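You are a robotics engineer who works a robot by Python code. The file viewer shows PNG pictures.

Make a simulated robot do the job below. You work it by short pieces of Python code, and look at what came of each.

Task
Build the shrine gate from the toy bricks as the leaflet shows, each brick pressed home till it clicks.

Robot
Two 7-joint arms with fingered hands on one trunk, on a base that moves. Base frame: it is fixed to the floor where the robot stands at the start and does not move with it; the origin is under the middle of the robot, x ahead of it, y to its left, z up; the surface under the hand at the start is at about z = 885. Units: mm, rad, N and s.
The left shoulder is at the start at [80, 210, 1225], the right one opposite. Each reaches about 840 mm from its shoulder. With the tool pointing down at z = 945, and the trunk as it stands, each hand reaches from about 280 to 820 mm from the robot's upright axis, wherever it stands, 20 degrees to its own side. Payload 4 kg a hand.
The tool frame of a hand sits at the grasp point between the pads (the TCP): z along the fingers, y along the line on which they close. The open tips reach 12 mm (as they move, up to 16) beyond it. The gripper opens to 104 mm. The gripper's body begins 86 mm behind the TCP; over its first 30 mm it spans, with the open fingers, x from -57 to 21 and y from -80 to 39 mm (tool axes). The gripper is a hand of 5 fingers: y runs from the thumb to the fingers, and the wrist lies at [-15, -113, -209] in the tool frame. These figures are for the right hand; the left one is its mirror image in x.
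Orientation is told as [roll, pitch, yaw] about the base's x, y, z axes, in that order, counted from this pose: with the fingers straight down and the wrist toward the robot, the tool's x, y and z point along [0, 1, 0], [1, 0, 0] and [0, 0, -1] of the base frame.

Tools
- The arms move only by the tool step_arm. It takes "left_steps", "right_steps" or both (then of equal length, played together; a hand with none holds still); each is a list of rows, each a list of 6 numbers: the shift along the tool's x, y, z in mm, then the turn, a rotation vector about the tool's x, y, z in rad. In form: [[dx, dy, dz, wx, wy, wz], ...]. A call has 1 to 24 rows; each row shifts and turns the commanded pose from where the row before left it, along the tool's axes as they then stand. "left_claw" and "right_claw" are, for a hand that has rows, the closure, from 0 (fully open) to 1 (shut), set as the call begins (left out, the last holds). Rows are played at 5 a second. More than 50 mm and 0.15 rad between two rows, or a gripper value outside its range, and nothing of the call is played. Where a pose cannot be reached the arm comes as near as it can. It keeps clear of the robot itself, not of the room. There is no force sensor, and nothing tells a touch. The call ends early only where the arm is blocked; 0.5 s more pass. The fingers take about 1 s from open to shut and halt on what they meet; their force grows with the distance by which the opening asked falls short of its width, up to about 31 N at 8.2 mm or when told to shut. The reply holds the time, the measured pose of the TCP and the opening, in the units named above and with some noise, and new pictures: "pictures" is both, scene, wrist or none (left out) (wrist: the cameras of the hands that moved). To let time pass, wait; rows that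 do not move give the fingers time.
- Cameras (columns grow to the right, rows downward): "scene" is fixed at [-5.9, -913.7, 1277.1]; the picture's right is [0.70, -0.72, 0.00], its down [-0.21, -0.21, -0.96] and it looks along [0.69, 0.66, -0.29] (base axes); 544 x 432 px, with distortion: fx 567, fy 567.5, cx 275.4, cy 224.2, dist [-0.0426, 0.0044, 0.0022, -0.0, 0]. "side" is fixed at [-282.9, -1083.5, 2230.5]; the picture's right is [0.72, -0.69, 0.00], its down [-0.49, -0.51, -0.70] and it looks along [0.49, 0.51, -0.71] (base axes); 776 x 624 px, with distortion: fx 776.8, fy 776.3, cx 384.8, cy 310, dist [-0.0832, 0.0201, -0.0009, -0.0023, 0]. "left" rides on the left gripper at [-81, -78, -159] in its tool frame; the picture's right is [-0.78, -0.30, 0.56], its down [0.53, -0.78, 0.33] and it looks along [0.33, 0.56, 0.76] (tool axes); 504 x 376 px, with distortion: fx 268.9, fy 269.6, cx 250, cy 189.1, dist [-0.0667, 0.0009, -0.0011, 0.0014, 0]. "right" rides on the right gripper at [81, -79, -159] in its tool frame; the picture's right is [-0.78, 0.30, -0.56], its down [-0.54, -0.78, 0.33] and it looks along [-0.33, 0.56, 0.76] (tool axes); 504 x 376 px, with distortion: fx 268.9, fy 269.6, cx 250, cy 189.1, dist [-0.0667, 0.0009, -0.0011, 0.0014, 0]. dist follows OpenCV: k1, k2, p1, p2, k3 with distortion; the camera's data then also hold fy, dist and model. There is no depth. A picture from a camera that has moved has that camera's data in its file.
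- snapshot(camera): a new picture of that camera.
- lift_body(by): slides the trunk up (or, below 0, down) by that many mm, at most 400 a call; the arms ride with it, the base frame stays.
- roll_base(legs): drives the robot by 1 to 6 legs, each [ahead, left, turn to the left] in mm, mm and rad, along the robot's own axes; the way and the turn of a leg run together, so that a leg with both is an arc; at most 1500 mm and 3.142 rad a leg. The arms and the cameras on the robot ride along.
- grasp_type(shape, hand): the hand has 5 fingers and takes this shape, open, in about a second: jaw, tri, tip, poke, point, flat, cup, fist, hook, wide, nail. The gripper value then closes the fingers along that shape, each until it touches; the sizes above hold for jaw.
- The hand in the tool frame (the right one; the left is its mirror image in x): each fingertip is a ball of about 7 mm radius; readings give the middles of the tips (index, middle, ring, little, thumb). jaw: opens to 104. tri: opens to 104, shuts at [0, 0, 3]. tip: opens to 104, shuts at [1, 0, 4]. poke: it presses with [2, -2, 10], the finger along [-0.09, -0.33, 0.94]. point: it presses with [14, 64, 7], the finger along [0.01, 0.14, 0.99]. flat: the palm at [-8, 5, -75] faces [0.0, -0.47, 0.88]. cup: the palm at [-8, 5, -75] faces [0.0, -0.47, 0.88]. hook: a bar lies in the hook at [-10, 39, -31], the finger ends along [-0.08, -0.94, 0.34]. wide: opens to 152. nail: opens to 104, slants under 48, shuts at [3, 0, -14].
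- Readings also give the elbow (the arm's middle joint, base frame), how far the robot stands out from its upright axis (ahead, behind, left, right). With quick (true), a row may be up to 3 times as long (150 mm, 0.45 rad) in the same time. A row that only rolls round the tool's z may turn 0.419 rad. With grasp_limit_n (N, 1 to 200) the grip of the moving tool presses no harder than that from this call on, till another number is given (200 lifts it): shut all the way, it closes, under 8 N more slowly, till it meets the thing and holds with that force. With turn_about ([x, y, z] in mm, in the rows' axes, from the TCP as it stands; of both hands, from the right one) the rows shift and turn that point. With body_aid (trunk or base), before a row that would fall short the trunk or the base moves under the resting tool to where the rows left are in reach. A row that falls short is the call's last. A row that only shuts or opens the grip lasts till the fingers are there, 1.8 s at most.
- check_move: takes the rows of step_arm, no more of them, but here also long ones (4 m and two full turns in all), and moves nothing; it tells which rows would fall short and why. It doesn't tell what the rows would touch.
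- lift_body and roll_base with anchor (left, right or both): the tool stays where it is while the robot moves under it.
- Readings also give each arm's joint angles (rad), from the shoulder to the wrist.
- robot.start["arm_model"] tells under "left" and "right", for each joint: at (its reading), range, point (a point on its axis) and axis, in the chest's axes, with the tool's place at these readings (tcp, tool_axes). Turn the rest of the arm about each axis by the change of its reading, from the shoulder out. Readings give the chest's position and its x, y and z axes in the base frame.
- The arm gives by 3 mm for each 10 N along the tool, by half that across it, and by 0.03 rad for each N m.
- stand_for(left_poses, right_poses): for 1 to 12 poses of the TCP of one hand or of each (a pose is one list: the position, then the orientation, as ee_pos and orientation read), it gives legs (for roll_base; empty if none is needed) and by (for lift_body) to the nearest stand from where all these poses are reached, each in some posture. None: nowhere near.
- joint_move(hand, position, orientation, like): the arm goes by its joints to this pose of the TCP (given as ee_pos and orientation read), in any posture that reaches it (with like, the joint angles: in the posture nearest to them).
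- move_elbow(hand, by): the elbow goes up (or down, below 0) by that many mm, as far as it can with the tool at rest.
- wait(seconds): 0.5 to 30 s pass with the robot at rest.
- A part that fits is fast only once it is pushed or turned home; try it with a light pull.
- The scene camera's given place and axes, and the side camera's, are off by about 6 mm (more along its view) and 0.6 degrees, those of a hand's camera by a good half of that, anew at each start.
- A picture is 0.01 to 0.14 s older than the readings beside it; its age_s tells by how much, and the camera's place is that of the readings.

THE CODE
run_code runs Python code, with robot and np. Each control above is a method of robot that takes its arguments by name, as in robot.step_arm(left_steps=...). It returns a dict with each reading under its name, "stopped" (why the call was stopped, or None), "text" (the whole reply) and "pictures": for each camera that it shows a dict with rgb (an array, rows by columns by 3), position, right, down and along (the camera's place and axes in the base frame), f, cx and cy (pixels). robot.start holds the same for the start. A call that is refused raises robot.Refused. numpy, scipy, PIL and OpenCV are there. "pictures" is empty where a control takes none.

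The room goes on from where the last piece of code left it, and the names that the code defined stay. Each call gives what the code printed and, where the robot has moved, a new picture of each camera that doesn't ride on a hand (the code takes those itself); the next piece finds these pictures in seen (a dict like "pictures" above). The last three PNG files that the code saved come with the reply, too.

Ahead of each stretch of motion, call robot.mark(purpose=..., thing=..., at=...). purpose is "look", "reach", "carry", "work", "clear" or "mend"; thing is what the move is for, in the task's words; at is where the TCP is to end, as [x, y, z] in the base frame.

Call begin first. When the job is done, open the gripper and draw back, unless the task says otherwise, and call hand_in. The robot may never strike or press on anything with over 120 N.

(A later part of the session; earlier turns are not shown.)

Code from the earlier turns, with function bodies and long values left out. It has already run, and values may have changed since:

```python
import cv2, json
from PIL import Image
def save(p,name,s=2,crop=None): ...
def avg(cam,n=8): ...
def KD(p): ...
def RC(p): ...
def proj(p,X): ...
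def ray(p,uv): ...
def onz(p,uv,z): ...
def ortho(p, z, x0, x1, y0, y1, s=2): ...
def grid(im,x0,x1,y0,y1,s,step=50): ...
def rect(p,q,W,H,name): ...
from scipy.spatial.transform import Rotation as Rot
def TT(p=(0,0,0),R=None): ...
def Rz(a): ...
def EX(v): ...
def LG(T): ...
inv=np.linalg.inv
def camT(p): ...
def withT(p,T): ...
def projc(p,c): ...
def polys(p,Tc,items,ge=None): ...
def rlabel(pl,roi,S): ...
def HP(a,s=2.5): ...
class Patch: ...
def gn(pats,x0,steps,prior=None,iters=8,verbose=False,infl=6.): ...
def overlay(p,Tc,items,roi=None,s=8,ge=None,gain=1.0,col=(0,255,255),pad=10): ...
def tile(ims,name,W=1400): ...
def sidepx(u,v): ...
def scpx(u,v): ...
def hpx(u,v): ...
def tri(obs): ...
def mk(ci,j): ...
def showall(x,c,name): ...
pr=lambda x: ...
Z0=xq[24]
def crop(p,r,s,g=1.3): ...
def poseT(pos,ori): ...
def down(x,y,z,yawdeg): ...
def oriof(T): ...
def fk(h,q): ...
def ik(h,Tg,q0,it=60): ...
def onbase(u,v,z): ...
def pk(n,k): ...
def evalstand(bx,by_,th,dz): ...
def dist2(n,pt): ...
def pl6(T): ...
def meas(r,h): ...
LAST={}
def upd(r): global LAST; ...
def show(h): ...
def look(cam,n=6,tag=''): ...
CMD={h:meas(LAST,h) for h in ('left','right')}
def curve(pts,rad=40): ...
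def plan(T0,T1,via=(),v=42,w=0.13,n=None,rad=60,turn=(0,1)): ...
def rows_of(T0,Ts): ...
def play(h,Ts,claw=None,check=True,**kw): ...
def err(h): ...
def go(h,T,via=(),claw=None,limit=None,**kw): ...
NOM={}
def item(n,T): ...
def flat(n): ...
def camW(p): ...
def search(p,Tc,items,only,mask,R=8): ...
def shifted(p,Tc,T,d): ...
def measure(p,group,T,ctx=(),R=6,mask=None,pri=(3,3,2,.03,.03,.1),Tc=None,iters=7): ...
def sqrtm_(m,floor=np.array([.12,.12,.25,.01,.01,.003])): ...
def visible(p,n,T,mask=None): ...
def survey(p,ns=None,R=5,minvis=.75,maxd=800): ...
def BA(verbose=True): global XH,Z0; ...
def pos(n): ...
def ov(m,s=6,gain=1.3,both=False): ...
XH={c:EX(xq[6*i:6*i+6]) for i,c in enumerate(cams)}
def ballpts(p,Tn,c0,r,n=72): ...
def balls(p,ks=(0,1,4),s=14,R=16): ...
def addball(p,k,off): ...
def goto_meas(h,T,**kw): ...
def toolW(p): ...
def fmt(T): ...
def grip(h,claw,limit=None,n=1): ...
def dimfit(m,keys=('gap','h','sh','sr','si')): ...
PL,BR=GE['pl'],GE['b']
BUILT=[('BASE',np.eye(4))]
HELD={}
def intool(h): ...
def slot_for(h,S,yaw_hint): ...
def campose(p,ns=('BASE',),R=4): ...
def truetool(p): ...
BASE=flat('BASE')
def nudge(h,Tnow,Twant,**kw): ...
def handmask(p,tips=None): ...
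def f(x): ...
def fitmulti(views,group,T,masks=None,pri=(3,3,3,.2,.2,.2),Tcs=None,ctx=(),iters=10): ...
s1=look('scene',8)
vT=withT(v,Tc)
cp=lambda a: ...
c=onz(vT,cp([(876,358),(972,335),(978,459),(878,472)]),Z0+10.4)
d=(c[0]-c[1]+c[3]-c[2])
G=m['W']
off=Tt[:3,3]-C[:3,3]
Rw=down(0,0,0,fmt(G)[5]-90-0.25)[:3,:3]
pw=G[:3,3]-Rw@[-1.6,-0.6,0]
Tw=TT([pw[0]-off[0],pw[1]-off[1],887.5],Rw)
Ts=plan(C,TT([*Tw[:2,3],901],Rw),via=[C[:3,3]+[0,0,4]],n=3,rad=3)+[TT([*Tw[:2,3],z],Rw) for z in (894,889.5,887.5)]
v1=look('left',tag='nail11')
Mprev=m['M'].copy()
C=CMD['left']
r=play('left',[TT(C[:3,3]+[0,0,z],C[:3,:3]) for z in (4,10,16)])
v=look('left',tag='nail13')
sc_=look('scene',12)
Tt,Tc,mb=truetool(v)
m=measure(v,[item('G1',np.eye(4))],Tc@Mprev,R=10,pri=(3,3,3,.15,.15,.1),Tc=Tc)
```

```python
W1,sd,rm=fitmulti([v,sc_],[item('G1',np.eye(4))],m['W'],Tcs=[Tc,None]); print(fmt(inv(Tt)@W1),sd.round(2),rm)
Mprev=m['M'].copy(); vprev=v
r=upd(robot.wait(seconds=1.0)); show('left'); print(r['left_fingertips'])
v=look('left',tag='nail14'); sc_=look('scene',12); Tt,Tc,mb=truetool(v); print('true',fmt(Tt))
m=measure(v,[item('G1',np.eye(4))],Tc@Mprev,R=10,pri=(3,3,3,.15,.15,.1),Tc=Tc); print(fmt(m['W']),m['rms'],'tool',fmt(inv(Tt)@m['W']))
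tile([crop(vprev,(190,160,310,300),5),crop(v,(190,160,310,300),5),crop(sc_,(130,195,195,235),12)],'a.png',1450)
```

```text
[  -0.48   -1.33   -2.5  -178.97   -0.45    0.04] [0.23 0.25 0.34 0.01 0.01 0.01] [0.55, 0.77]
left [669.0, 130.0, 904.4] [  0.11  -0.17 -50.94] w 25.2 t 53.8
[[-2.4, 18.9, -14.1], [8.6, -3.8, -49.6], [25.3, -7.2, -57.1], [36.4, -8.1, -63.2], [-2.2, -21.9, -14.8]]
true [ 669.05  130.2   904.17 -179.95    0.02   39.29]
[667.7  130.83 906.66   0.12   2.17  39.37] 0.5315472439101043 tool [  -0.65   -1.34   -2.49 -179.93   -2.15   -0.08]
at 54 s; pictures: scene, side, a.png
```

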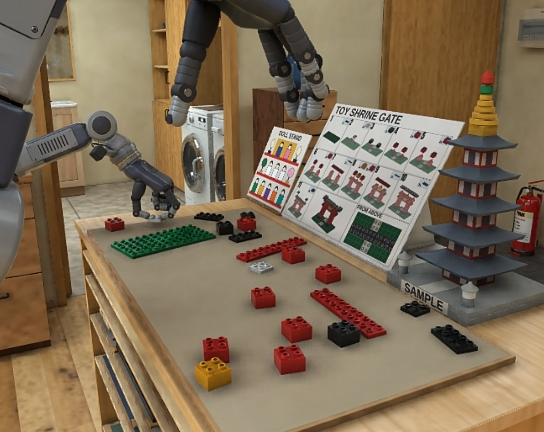

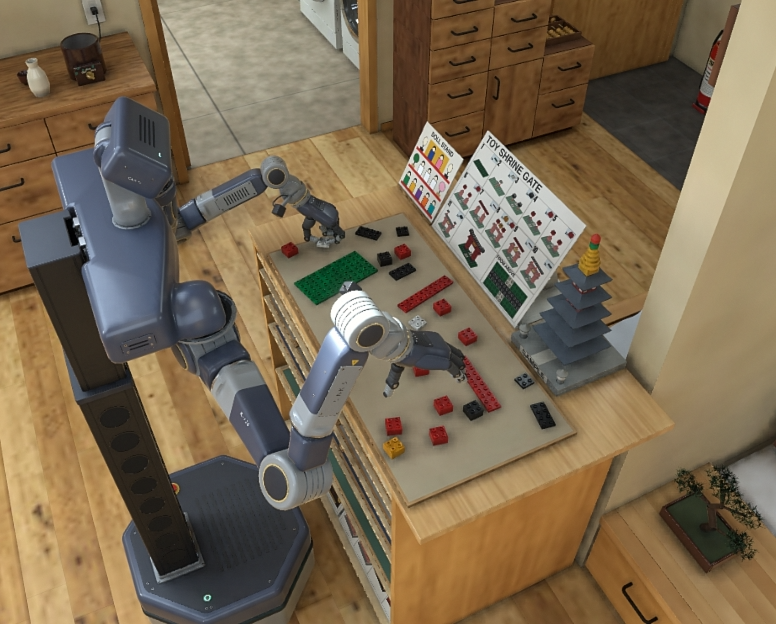

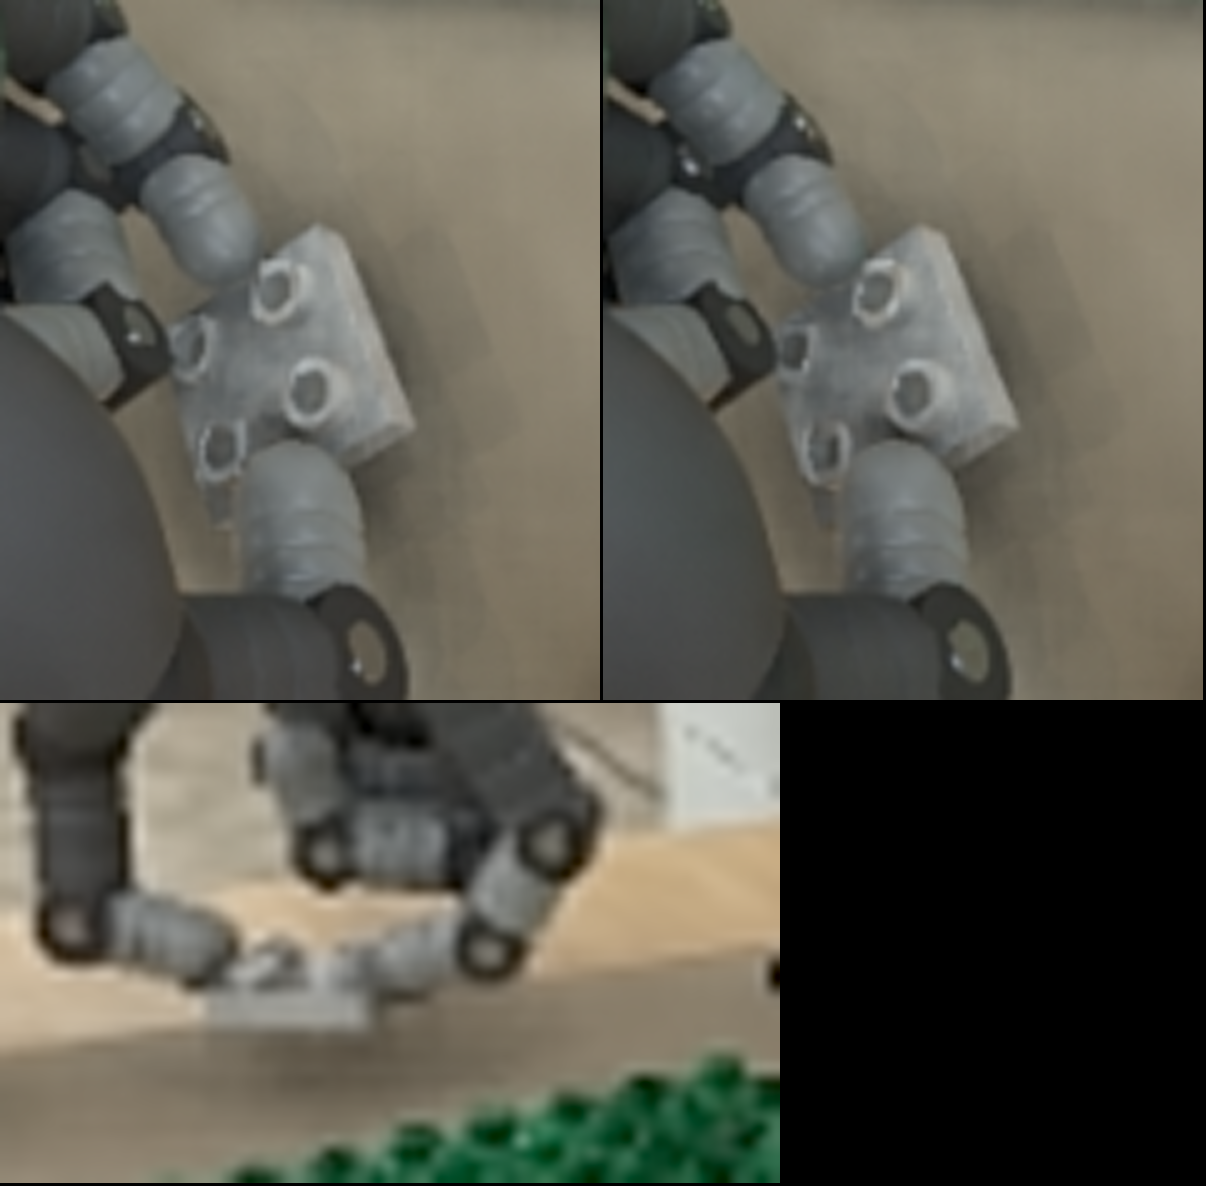

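```python
W1,sd,rm=fitmulti([v,sc_],[item('G1',np.eye(4))],m['W'],Tcs=[Tc,None]); print(fmt(inv(Tt)@W1),sd.round(2),rm)
HELD['left']=['G1',inv(Tc)@W1]
def levelled(h,S):
    """tool pose, fingers straight down, that puts the held piece's centre and yaw at S"""
    Ht=intool(h); n=HELD[h][0]; T=S@inv(Ht); y=np.degrees(oriof(T)[2]); R=down(0,0,0,y)[:3,:3]
    return TT(S[:3,3]-R@Ht[:3,3],R)
SL=TT([0,32,PL]); SL=SL@slot_for('left',BASE@SL,-95)
Tw=levelled('left',BASE@TT([0,0,11])@SL); print(fmt(Tw))
robot.mark(purpose='carry',thing='grey 2x2 plate (step 2)',at=(Tw[:3,3]-[0,0,9]).round(1).tolist())
r=nudge('left',Tt,Tw,via=[CMD['left'][:3,3]+[0,0,22],Tw[:3,3]+[0,0,16]],v=20,w=.11,rad=20,turn=(.05,.9))
v=look('left',tag='overG1b'); sc_=look('scene',12); Tt,Tc,mb=truetool(v); print('true',fmt(Tt),mb['rms'],mb['sd'].round(3))
save(v,'a.png',2.5); Image.fromarray(crop(sc_,(100,190,230,265),9)).save('b.png')
```

```text
[  -1.04   -1.72   -3.1  -179.82   -2.81   -0.07] [0.24 0.26 0.36 0.01 0.01 0.01] [0.53, 0.76]
[615.37  50.13 908.6  180.     0.    -5.01]
left [614.2, 49.5, 909.2] [ -0.23  -0.29 -95.28] w 25.2 t 56.3
  meas-cmd [-0.88 -0.75  1.27 -0.22  0.27  0.06]
true [ 614.11   50.12  909.67 -179.92    0.52   -5.05] 0.49867623603496813 [0.021 0.044 0.059 0.001 0.001 0.   ]
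at 56 s; pictures: scene, side, a.png, b.png
```

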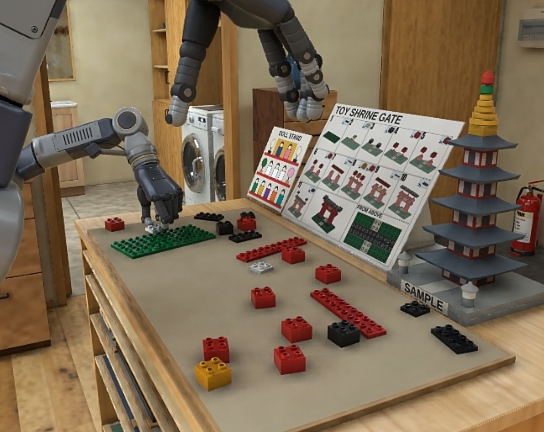

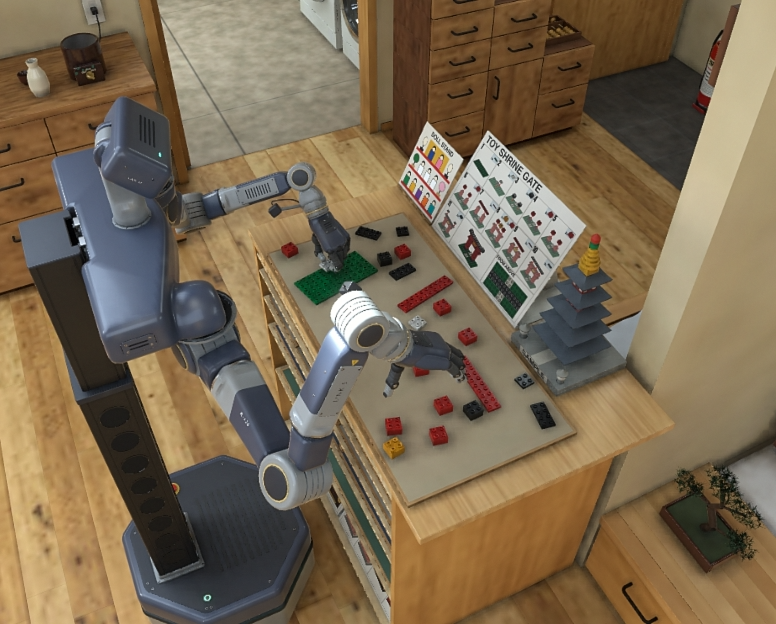

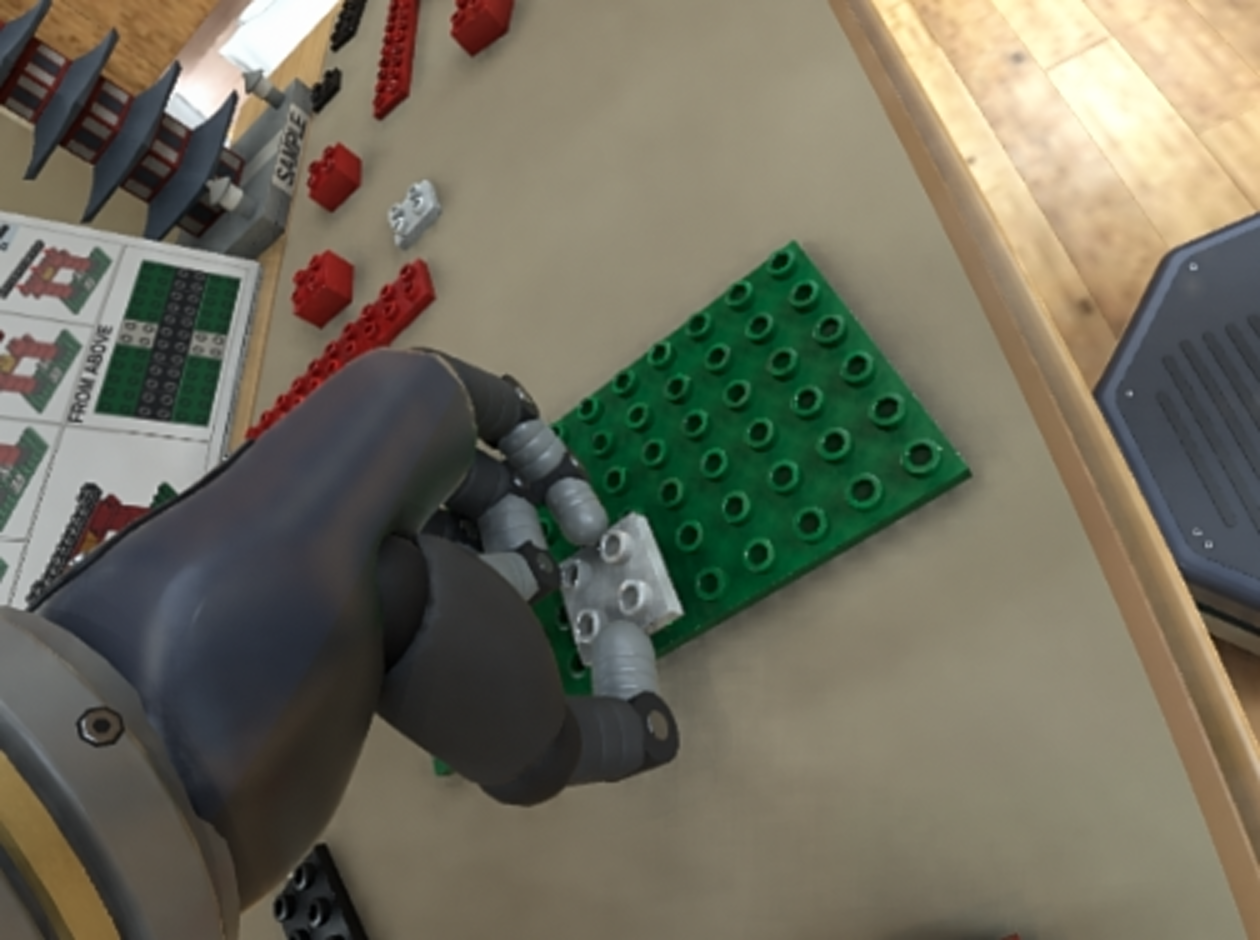

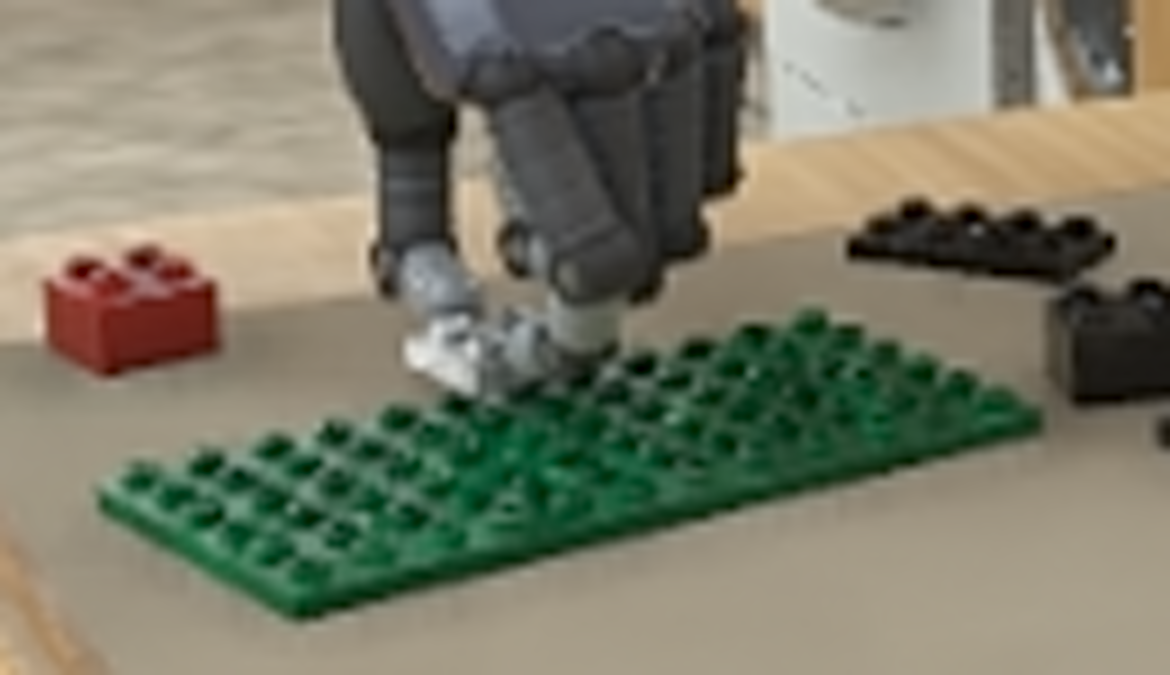

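```python
src3=r'''
def capsules(h,read):
    nail=read[h+'_shape']=='nail'; sg=1 if h=='left' else -1; tips=np.array(read[h+'_fingertips']); out=[]
    for k in range(4):
        t=tips[k]; y=t[1]
        if t[2]<-30:
            d=t+[0,10,15]; out+=[(t,d,7.5,9.5),(d,d+[0,26,0],9.5,10),(d+[0,26,0],np.array([t[0],33,-78]),10,12)]; continue
        if nail and t[2]<-6: d=t+[-1*sg,16,-7]; e=d+[-3*sg,14,-18]
        else: d=np.array([t[0],y+(60-y)*.22+1,t[2]-16]); e=np.array([t[0],y+(55-y)*.42+1,-38])
        out+=[(t,d,7.3,9.5),(d,e,9.5,11),(e,np.array([t[0],33,-78]),11,12)]
    t=tips[4]; y=t[1]
    if nail and t[2]<-6: d=t+[0,-22,-6]; e=d+[0,-2,-32]
    else: d=np.array([t[0],y-(60+y)*.27+2,t[2]-20]); e=np.array([t[0],y-(50+y)*.55,-52])
    out+=[(t,d,8.3,10.5),(d,e,10.5,12),(e,np.array([0,-35,-105]),15,19)]
    out+=[(np.array([a*sg,28,-85]),np.array([a*sg*.7,-45,-130]),17,30) for a in (-5,15,38)]+[(np.array([15*sg,-45,-130]),np.array([15*sg,-113,-209]),42,55)]
    return out
def othermask(p,Tc,tools,behind=None):
    """hands as seen by another camera; tools: {hand: tool pose}. behind: point; parts clearly behind it are left out"""
    m=handmask(p).copy(); Ti=inv(Tc); dmax=1e9 if behind is None else np.linalg.norm(behind-Tc[:3,3])+14
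    for h,Tt in tools.items():
        if h==p['cam']: continue
        for a,b,ra,rb in capsules(h,p['read']):
            for t in np.linspace(0,1,10):
                c=(Ti@Tt@np.r_[(1-t)*a+t*b,1])[:3]
                if c[2]<20 or np.linalg.norm(c)>dmax: continue
                cv2.circle(m,tuple(np.round(np.clip(projc(p,c),-3e3,3e3)*8).astype(int)),int(8*(p['f']*((1-t)*ra+t*rb)/c[2]+.3)),1,-1,8,3)
    return m
def builtitems(): return [item(n,BASE@L) for n,L in BUILT]
def campose(p,R=4,extra=(),mask=None,pri=(5,5,5,.03,.03,.03),Tc=None):
    m=measure(p,[item(n,L) for n,L in BUILT],BASE,ctx=extra,R=R,pri=pri,mask=mask,Tc=Tc); return m,BASE@inv(m['M'])
def truetool(p,R=4):
    h=p['cam']; ex=[item(HELD[h][0],camW(p)@HELD[h][1])] if h in HELD else []
    m,Tc=campose(p,R=R,extra=ex); return Tc@inv(NOM[h]@XH[h]),Tc,m
def offs(W,SL):
    d=inv(BASE@TT(SL[:3,3]))@W@TT(R=SL[:3,:3].T); return fmt(d)
'''
exec(src3)
Tt,Tc,mb=truetool(v); print(fmt(Tt),mb['rms'])
W0=Tc@HELD['left'][1]; print('predicted',offs(W0,SL))
W1,sd,rm=fitmulti([v],[item('G1',np.eye(4))],W0,Tcs=[Tc],ctx=builtitems(),pri=(3,3,3,.1,.1,.1)); print('hand',offs(W1,SL),sd.round(2),rm)
mk_=othermask(sc_,camW(sc_),{'left':Tt},W1[:3,3]); ms,Tcs_=campose(sc_,R=0,extra=[item('G1',W1)],mask=mk_,pri=(2,2,2,.002,.002,.002)); print('base in scene',fmt(inv(BASE)@ms['W']))
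W2,sd,rm=fitmulti([v,sc_],[item('G1',np.eye(4))],W1,Tcs=[Tc,Tcs_],masks=[None,mk_],ctx=builtitems(),pri=(3,3,3,.1,.1,.1)); print('both',offs(W2,SL),sd.round(2),rm)
o1,i1=overlay(v,Tc,[item('G1',W2)]+builtitems(),roi=[210,185,310,285],s=7,gain=1.3); o2,i2=overlay(sc_,Tcs_,[item('G1',W2)]+builtitems(),roi=[138,215,178,243],s=17,gain=1.3)
i2[cv2.resize(mk_[215:243,138:178],None,fx=17,fy=17,interpolation=0)>0,0]=200
tile([o1,i1,o2,i2],'a.png',1420)
```

```text
[ 614.1    50.08  909.66 -179.95    0.44   -5.05] 0.3845913972028061
predicted [-1.23 -0.17 12.07  0.23  3.25 -0.04]
hand [-1.4  -0.22 12.49 -0.62  2.22 -0.4 ] [0.21 0.24 0.36 0.01 0.01 0.  ] [0.41]
base in scene [ 2.19  2.6  -1.   -0.05 -0.02 -0.  ]
both [-1.35 -0.28 12.37 -0.64  2.23 -0.42] [0.14 0.16 0.24 0.01 0.01 0.  ] [0.41, 0.37]
at 56 s; pictures: a.png
```

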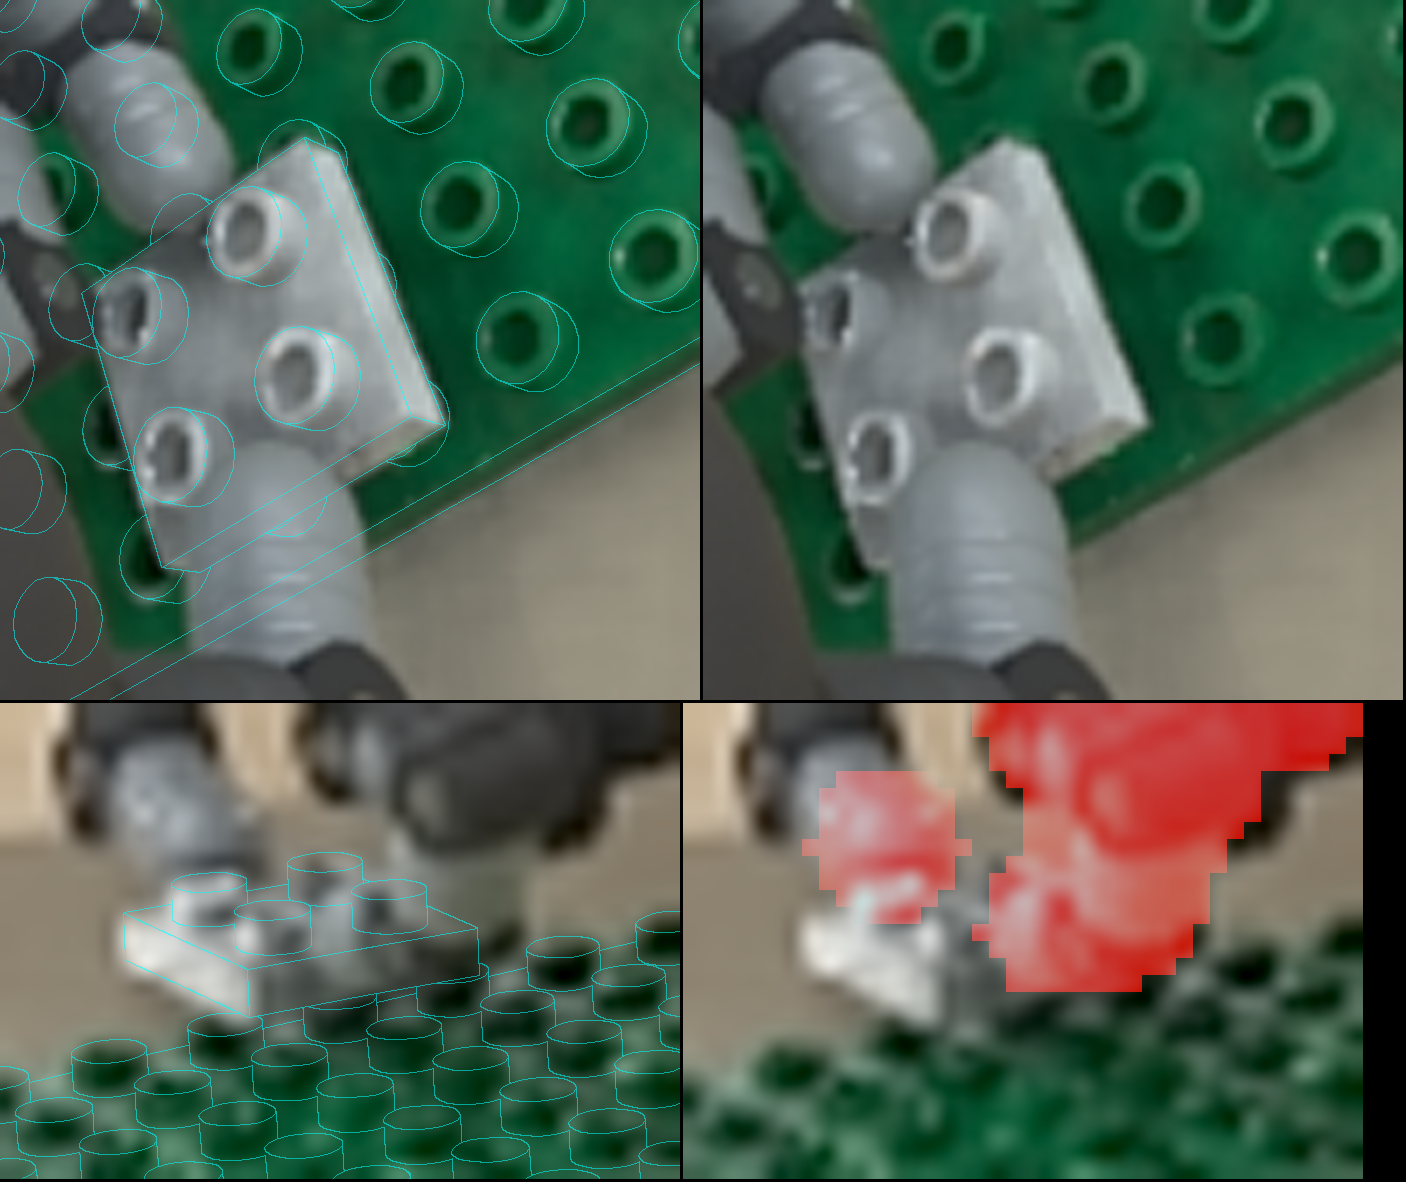

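```python
def seeheld(h,SL,tag='',use_scene=True,pri=(2,2,1.2,.06,.06,.06),pics=True,R=3):
    n=HELD[h][0]; v=look(h,tag=tag); Tt,Tc,mb=truetool(v,R=R); W=Tc@HELD[h][1]; print('predicted',offs(W,SL),'basefit',round(mb['rms'],2))
    views=[v];Tcs=[Tc];masks=[None]
    if use_scene:
        s=look('scene',10); mk_=othermask(s,camW(s),{h:Tt},W[:3,3]); ms,Ts=campose(s,R=0,extra=[item(n,W)],mask=mk_,pri=(2,2,2,.002,.002,.002))
        views.append(s);Tcs.append(Ts);masks.append(mk_)
    W,sd,rm=fitmulti(views,[item(n,np.eye(4))],W,Tcs=Tcs,masks=masks,ctx=builtitems(),pri=pri); print('seen',offs(W,SL),sd[:3].round(2),rm,'in tool',fmt(inv(Tt)@W))
    print('tool',fmt(Tt)[:3],'true-cmd',(Tt[:3,3]-CMD[h][:3,3]).round(2))
    HELD[h][1]=inv(Tc)@W
    if pics: picsof(views,Tcs,[item(n,W)],W)
    return W,Tt,views,Tcs
def picsof(views,Tcs,its,W,name='a.png',wide=1):
    ims=[]
    for p,Tc in zip(views,Tcs):
        c=projc(p,(inv(Tc)@W@[0,0,6,1])[:3]).round().astype(int); L=max(i[0] for i in its); hand=p['cam'] in('left','right')
        a,b,s=((50,45,7) if L<5 else (115,90,3)) if hand else ((23,16,15) if L<5 else (50,30,7))
        H,Wd=p['rgb'].shape[:2]; r=[max(c[0]-a,0),max(c[1]-b,0),min(c[0]+a,Wd),min(c[1]+b,H)]
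        ims+=list(overlay(p,Tc,its+builtitems(),roi=r,s=s,gain=1.4))
    tile(ims,name,1420)
def correct(h,W,SL,height,tilt=0.,**kw):
    """shift the hand so that the held piece stands over its slot at this height; tilt: share of its tilt taken out"""
    S=BASE@TT([0,0,height])@SL; rv=Rot.from_matrix(S[:3,:3]@W[:3,:3].T).as_rotvec(); rv[:2]*=tilt; Rc=Rot.from_rotvec(rv).as_matrix()
    C=CMD[h]; Tn=TT(S[:3,3]+Rc@(C[:3,3]-W[:3,3]),Rc@C[:3,:3]); return Tn
HELD['left'][1]=inv(Tc)@W2
r=go('left',correct('left',W2,SL,6.0),n=2)
W,Tt,vs,Tcs=seeheld('left',SL)
```

```text
left [616.2, 49.6, 902.9] [ -0.23  -0.29 -95.17] w 24.9 t 57.2
  meas-cmd [-0.27 -0.83  1.34 -0.22  0.27 -0.24]
predicted [ 0.11  1.05  6.33 -0.55  2.26 -0.37] basefit 0.4
seen [ 0.21  0.91  6.12 -0.66  2.15 -0.36] [0.16 0.16 0.25] [0.4, 0.48] in tool [ -1.05  -1.47  -3.19 179.2   -1.69   0.3 ]
tool [615.67  51.29 903.62] true-cmd [-0.79  0.86  2.06]
at 57 s; pictures: scene, side, a.png
```

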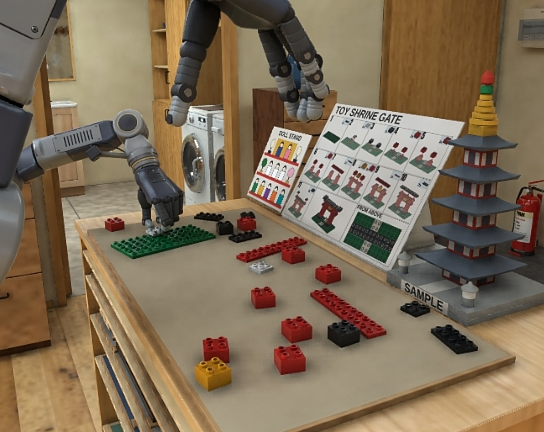

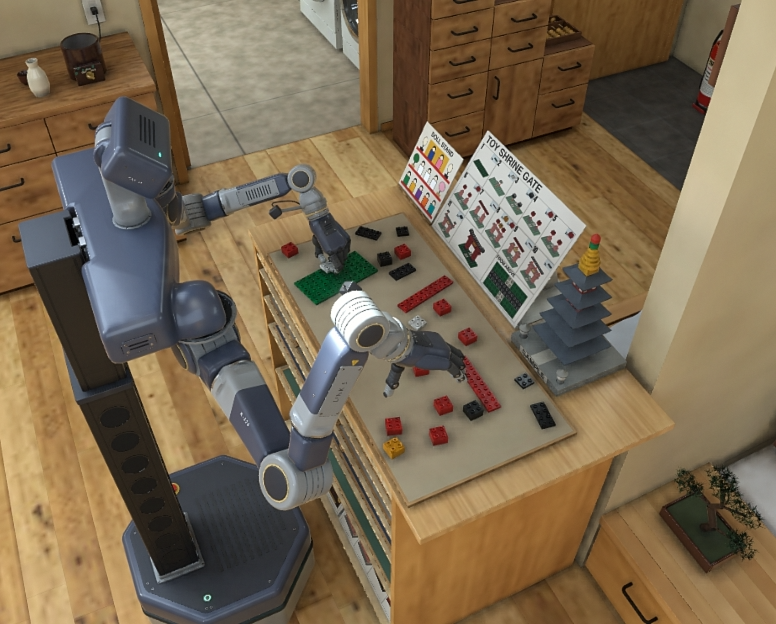

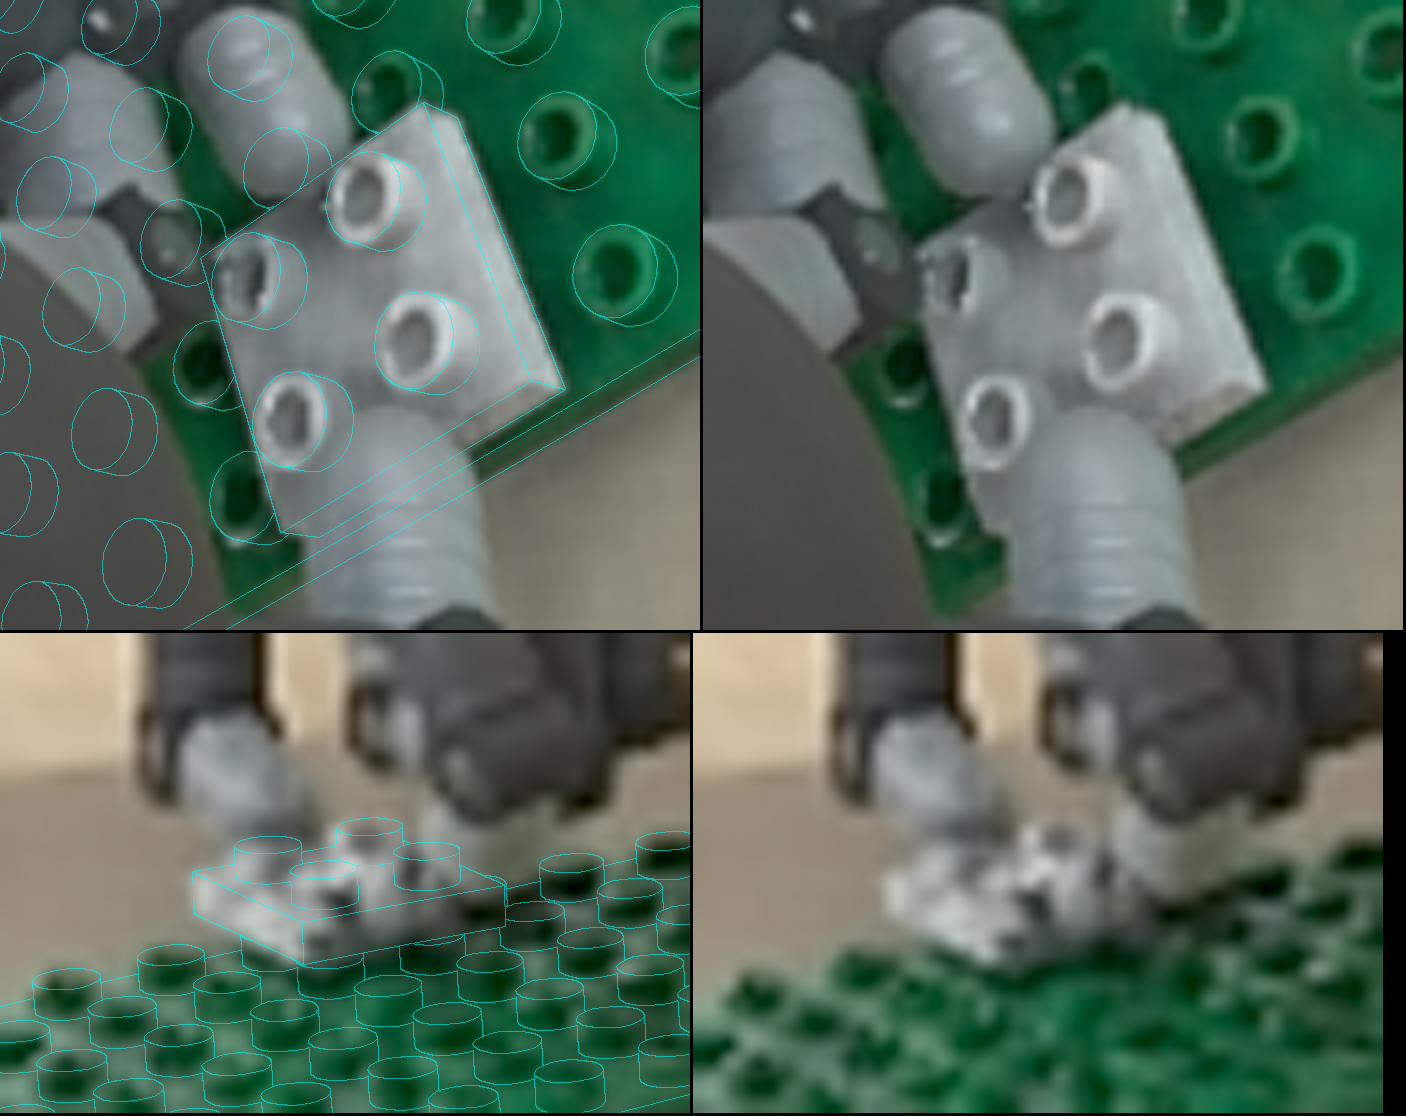

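```python
T1=correct('left',W,SL,5.0); T2=correct('left',W,SL,1.0)
r=play('left',[T1,TT((T1[:3,3]+T2[:3,3])/2,T2[:3,:3]),T2]); show('left'); print(r['left_fingertips'])
W,Tt,vs,Tcs=seeheld('left',SL,pri=(2,2,2,.06,.06,.06))
```

```text
left [616.0, 49.6, 899.7] [ -0.29  -0.34 -94.71] w 28.9 t 58.3
[[-1.7, 21.9, -13.6], [8.9, -4.0, -46.7], [24.7, -7.1, -57.0], [36.2, -7.6, -62.3], [-2.0, -22.7, -13.8]]
predicted [-0.04  0.19  1.46 -0.62  2.06  0.21] basefit 0.46
seen [ 0.46 -0.34  4.76 -8.76 -8.23  3.56] [0.16 0.16 0.23] [0.49, 0.59] in tool [ -0.58  -0.95  -6.5  171.03   8.59  -3.08]
tool [615.37  50.6  898.95] true-cmd [-0.82  1.06  2.52]
at 58 s; pictures: scene, side, a.png
```

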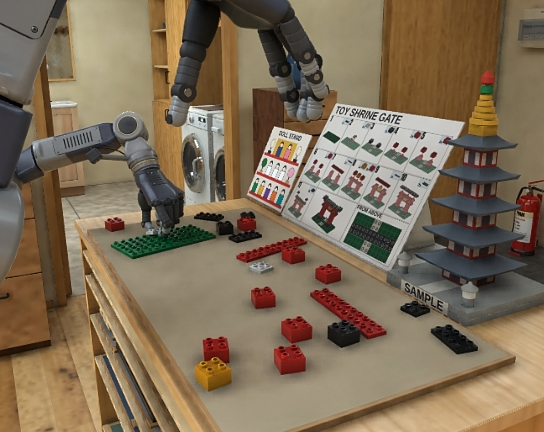

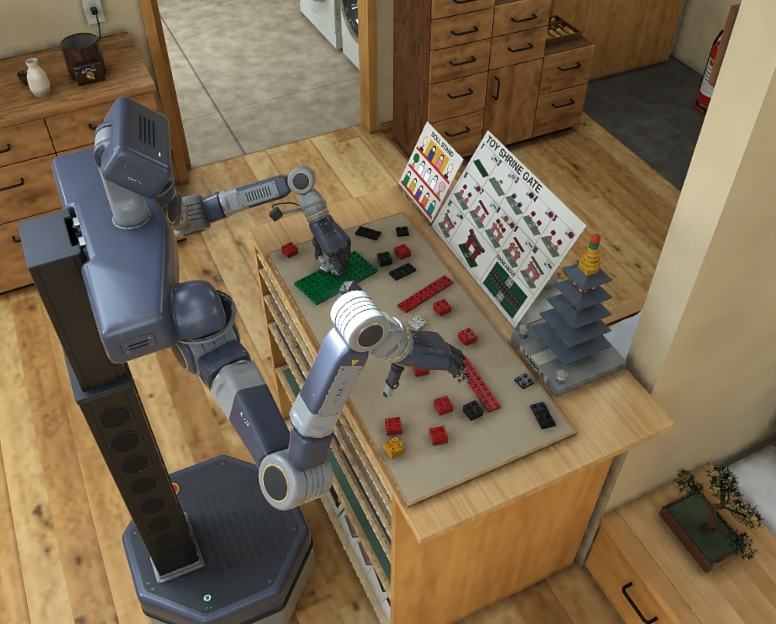

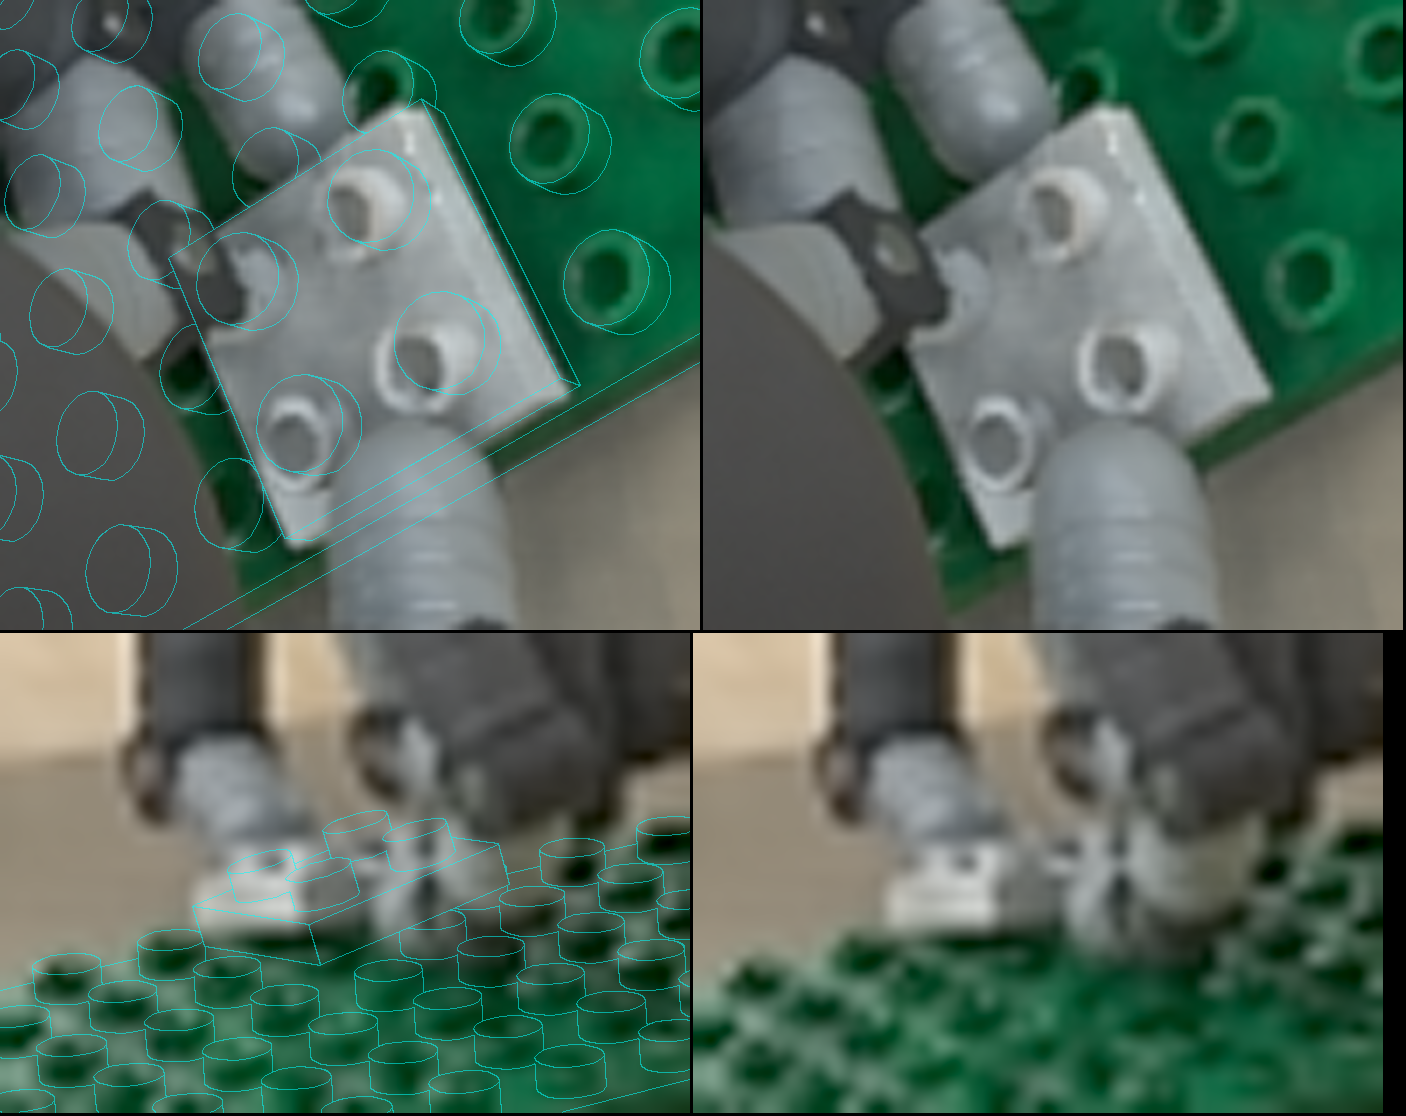

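```python
v=vs[0]; sc_=vs[1]; mk_=othermask(sc_,camW(sc_),{'left':Tt},W[:3,3])
res=[]
for rx,ry,z in [(-.3,0,6),(-.25,.08,6),(-.35,-.05,7)]:
    W0=BASE@TT(SL[:3,3]+[0,1,z])@TT(R=Rot.from_euler('xyz',[rx,ry,0.03]).as_matrix()@SL[:3,:3])
    m=measure(v,[item('G1',np.eye(4))],W0,ctx=builtitems(),R=4,pri=(3,3,3,.2,.2,.2),Tc=Tcs[0],iters=14); print(offs(m['W'],SL),m['rms']); res.append(m)
m=min(res,key=lambda m:m['rms'])
W,sd,rm=fitmulti(vs,[item('G1',np.eye(4))],m['W'],Tcs=Tcs,masks=[None,mk_],ctx=builtitems(),pri=(3,3,3,.1,.1,.1)); print(offs(W,SL),rm)
cs=np.array([[a,b,0,1] for a in(-15.8,15.8) for b in(-15.8,15.8)])@(inv(BASE@TT(SL[:3,3]))@W).T; print(cs.round(1))
tips=np.array(LAST['left_fingertips']); print((np.c_[tips,np.ones(5)]@(inv(BASE@TT(SL[:3,3]))@Tt).T)[[0,4],:3].round(1))
picsof(vs,Tcs,[item('G1',W)],W)
```

```text
[  0.39   0.21   5.96 -13.97   2.59  -0.41] 0.335826368428406
[  0.32   0.26   6.03 -13.92   2.61  -0.47] 0.33768706274961496
[  0.21   0.43   6.27 -13.82   2.7   -0.32] 0.33521307653972165
[  0.26   0.33   6.15 -13.89   2.61  -0.41] [0.34, 0.48]
[[-15.5 -14.9  10.7   1. ]
 [-15.6  15.8   3.1   1. ]
 [ 16.1 -15.1   9.2   1. ]
 [ 16.   15.6   1.6   1. ]]
[[ -0.4 -23.2  11.8]
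 [ -1.1  21.4  12.1]]
at 58 s; pictures: a.png
```

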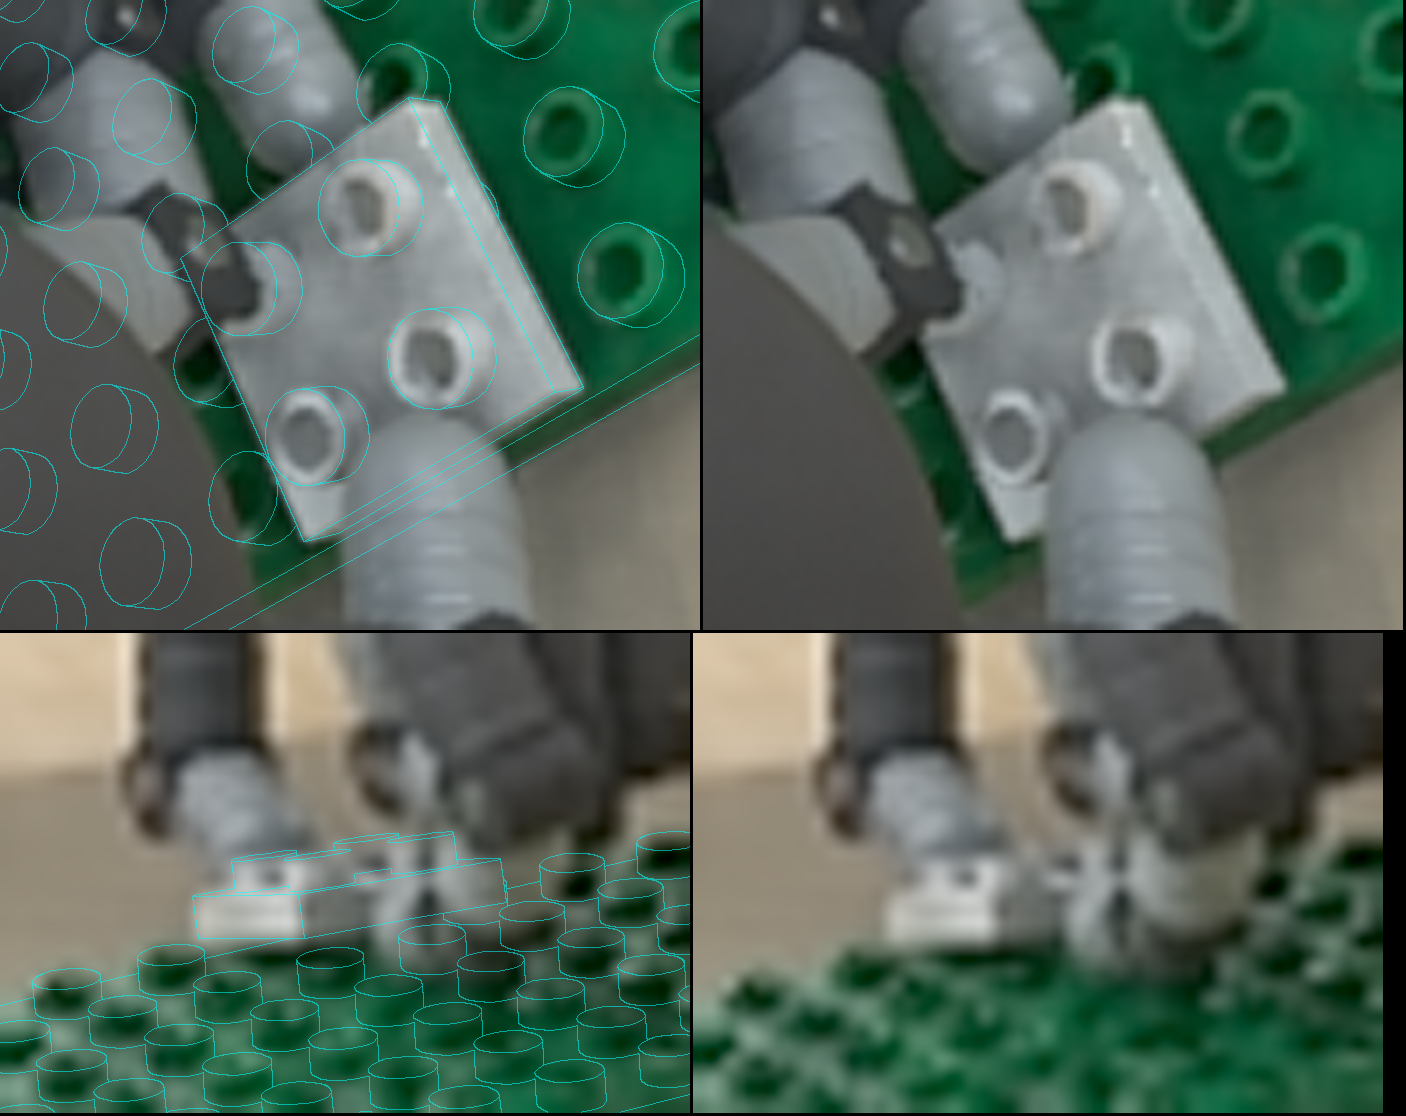

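```python
C=CMD['left']
r=play('left',[TT(C[:3,3]+[0,0,z],C[:3,:3]) for z in (0.5,1.5,3,12,28,42)],claw=1-42/104); show('left')
HELD.pop('left')
def seeplaced(h,n,SL,z0=0.,tag='',pri=(2,2,3,.08,.08,.08),cams=('scene',),R=3,Tool=None):
    v=look(h,tag=tag); W=BASE@TT([0,0,z0])@SL; mb,Tc=campose(v,R=R,extra=[item(n,W)]); Tt=Tc@inv(NOM[h]@XH[h]); views=[v];Tcs=[Tc];masks=[None]
    for c in cams:
        s=look(c,10); mk_=othermask(s,camW(s),{h:Tt},W[:3,3]); ms,Ts=campose(s,R=0,extra=[item(n,W)],mask=mk_,pri=(2,2,2,.002,.002,.002) if c in('scene','side') else (4,4,4,.01,.01,.01))
        views.append(s);Tcs.append(Ts);masks.append(mk_)
    W,sd,rm=fitmulti(views,[item(n,np.eye(4))],W,Tcs=Tcs,masks=masks,ctx=builtitems(),pri=pri,iters=12); print('seen',offs(W,SL),sd[:3].round(2),rm,'basefit',round(mb['rms'],2))
    print('tool',fmt(Tt),'true-cmd',(Tt[:3,3]-CMD[h][:3,3]).round(2))
    picsof(views,Tcs,[item(n,W)],W); return W,Tt,views,Tcs
W,Tt,vs,Tcs=seeplaced('left','G1',SL,4.4)
```

```text
left [617.4, 49.4, 938.4] [ -0.29  -0.23 -94.71] w 42.8 t 60.5
seen [  0.14   0.21   5.99 -14.5    3.01  -0.61] [0.09 0.08 0.17] [0.23, 0.44] basefit 0.42
tool [ 616.2    49.44  939.62 -179.89    0.46   -4.47] true-cmd [ 0.01 -0.11  1.19]
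at 60 s; pictures: scene, side, a.png
```

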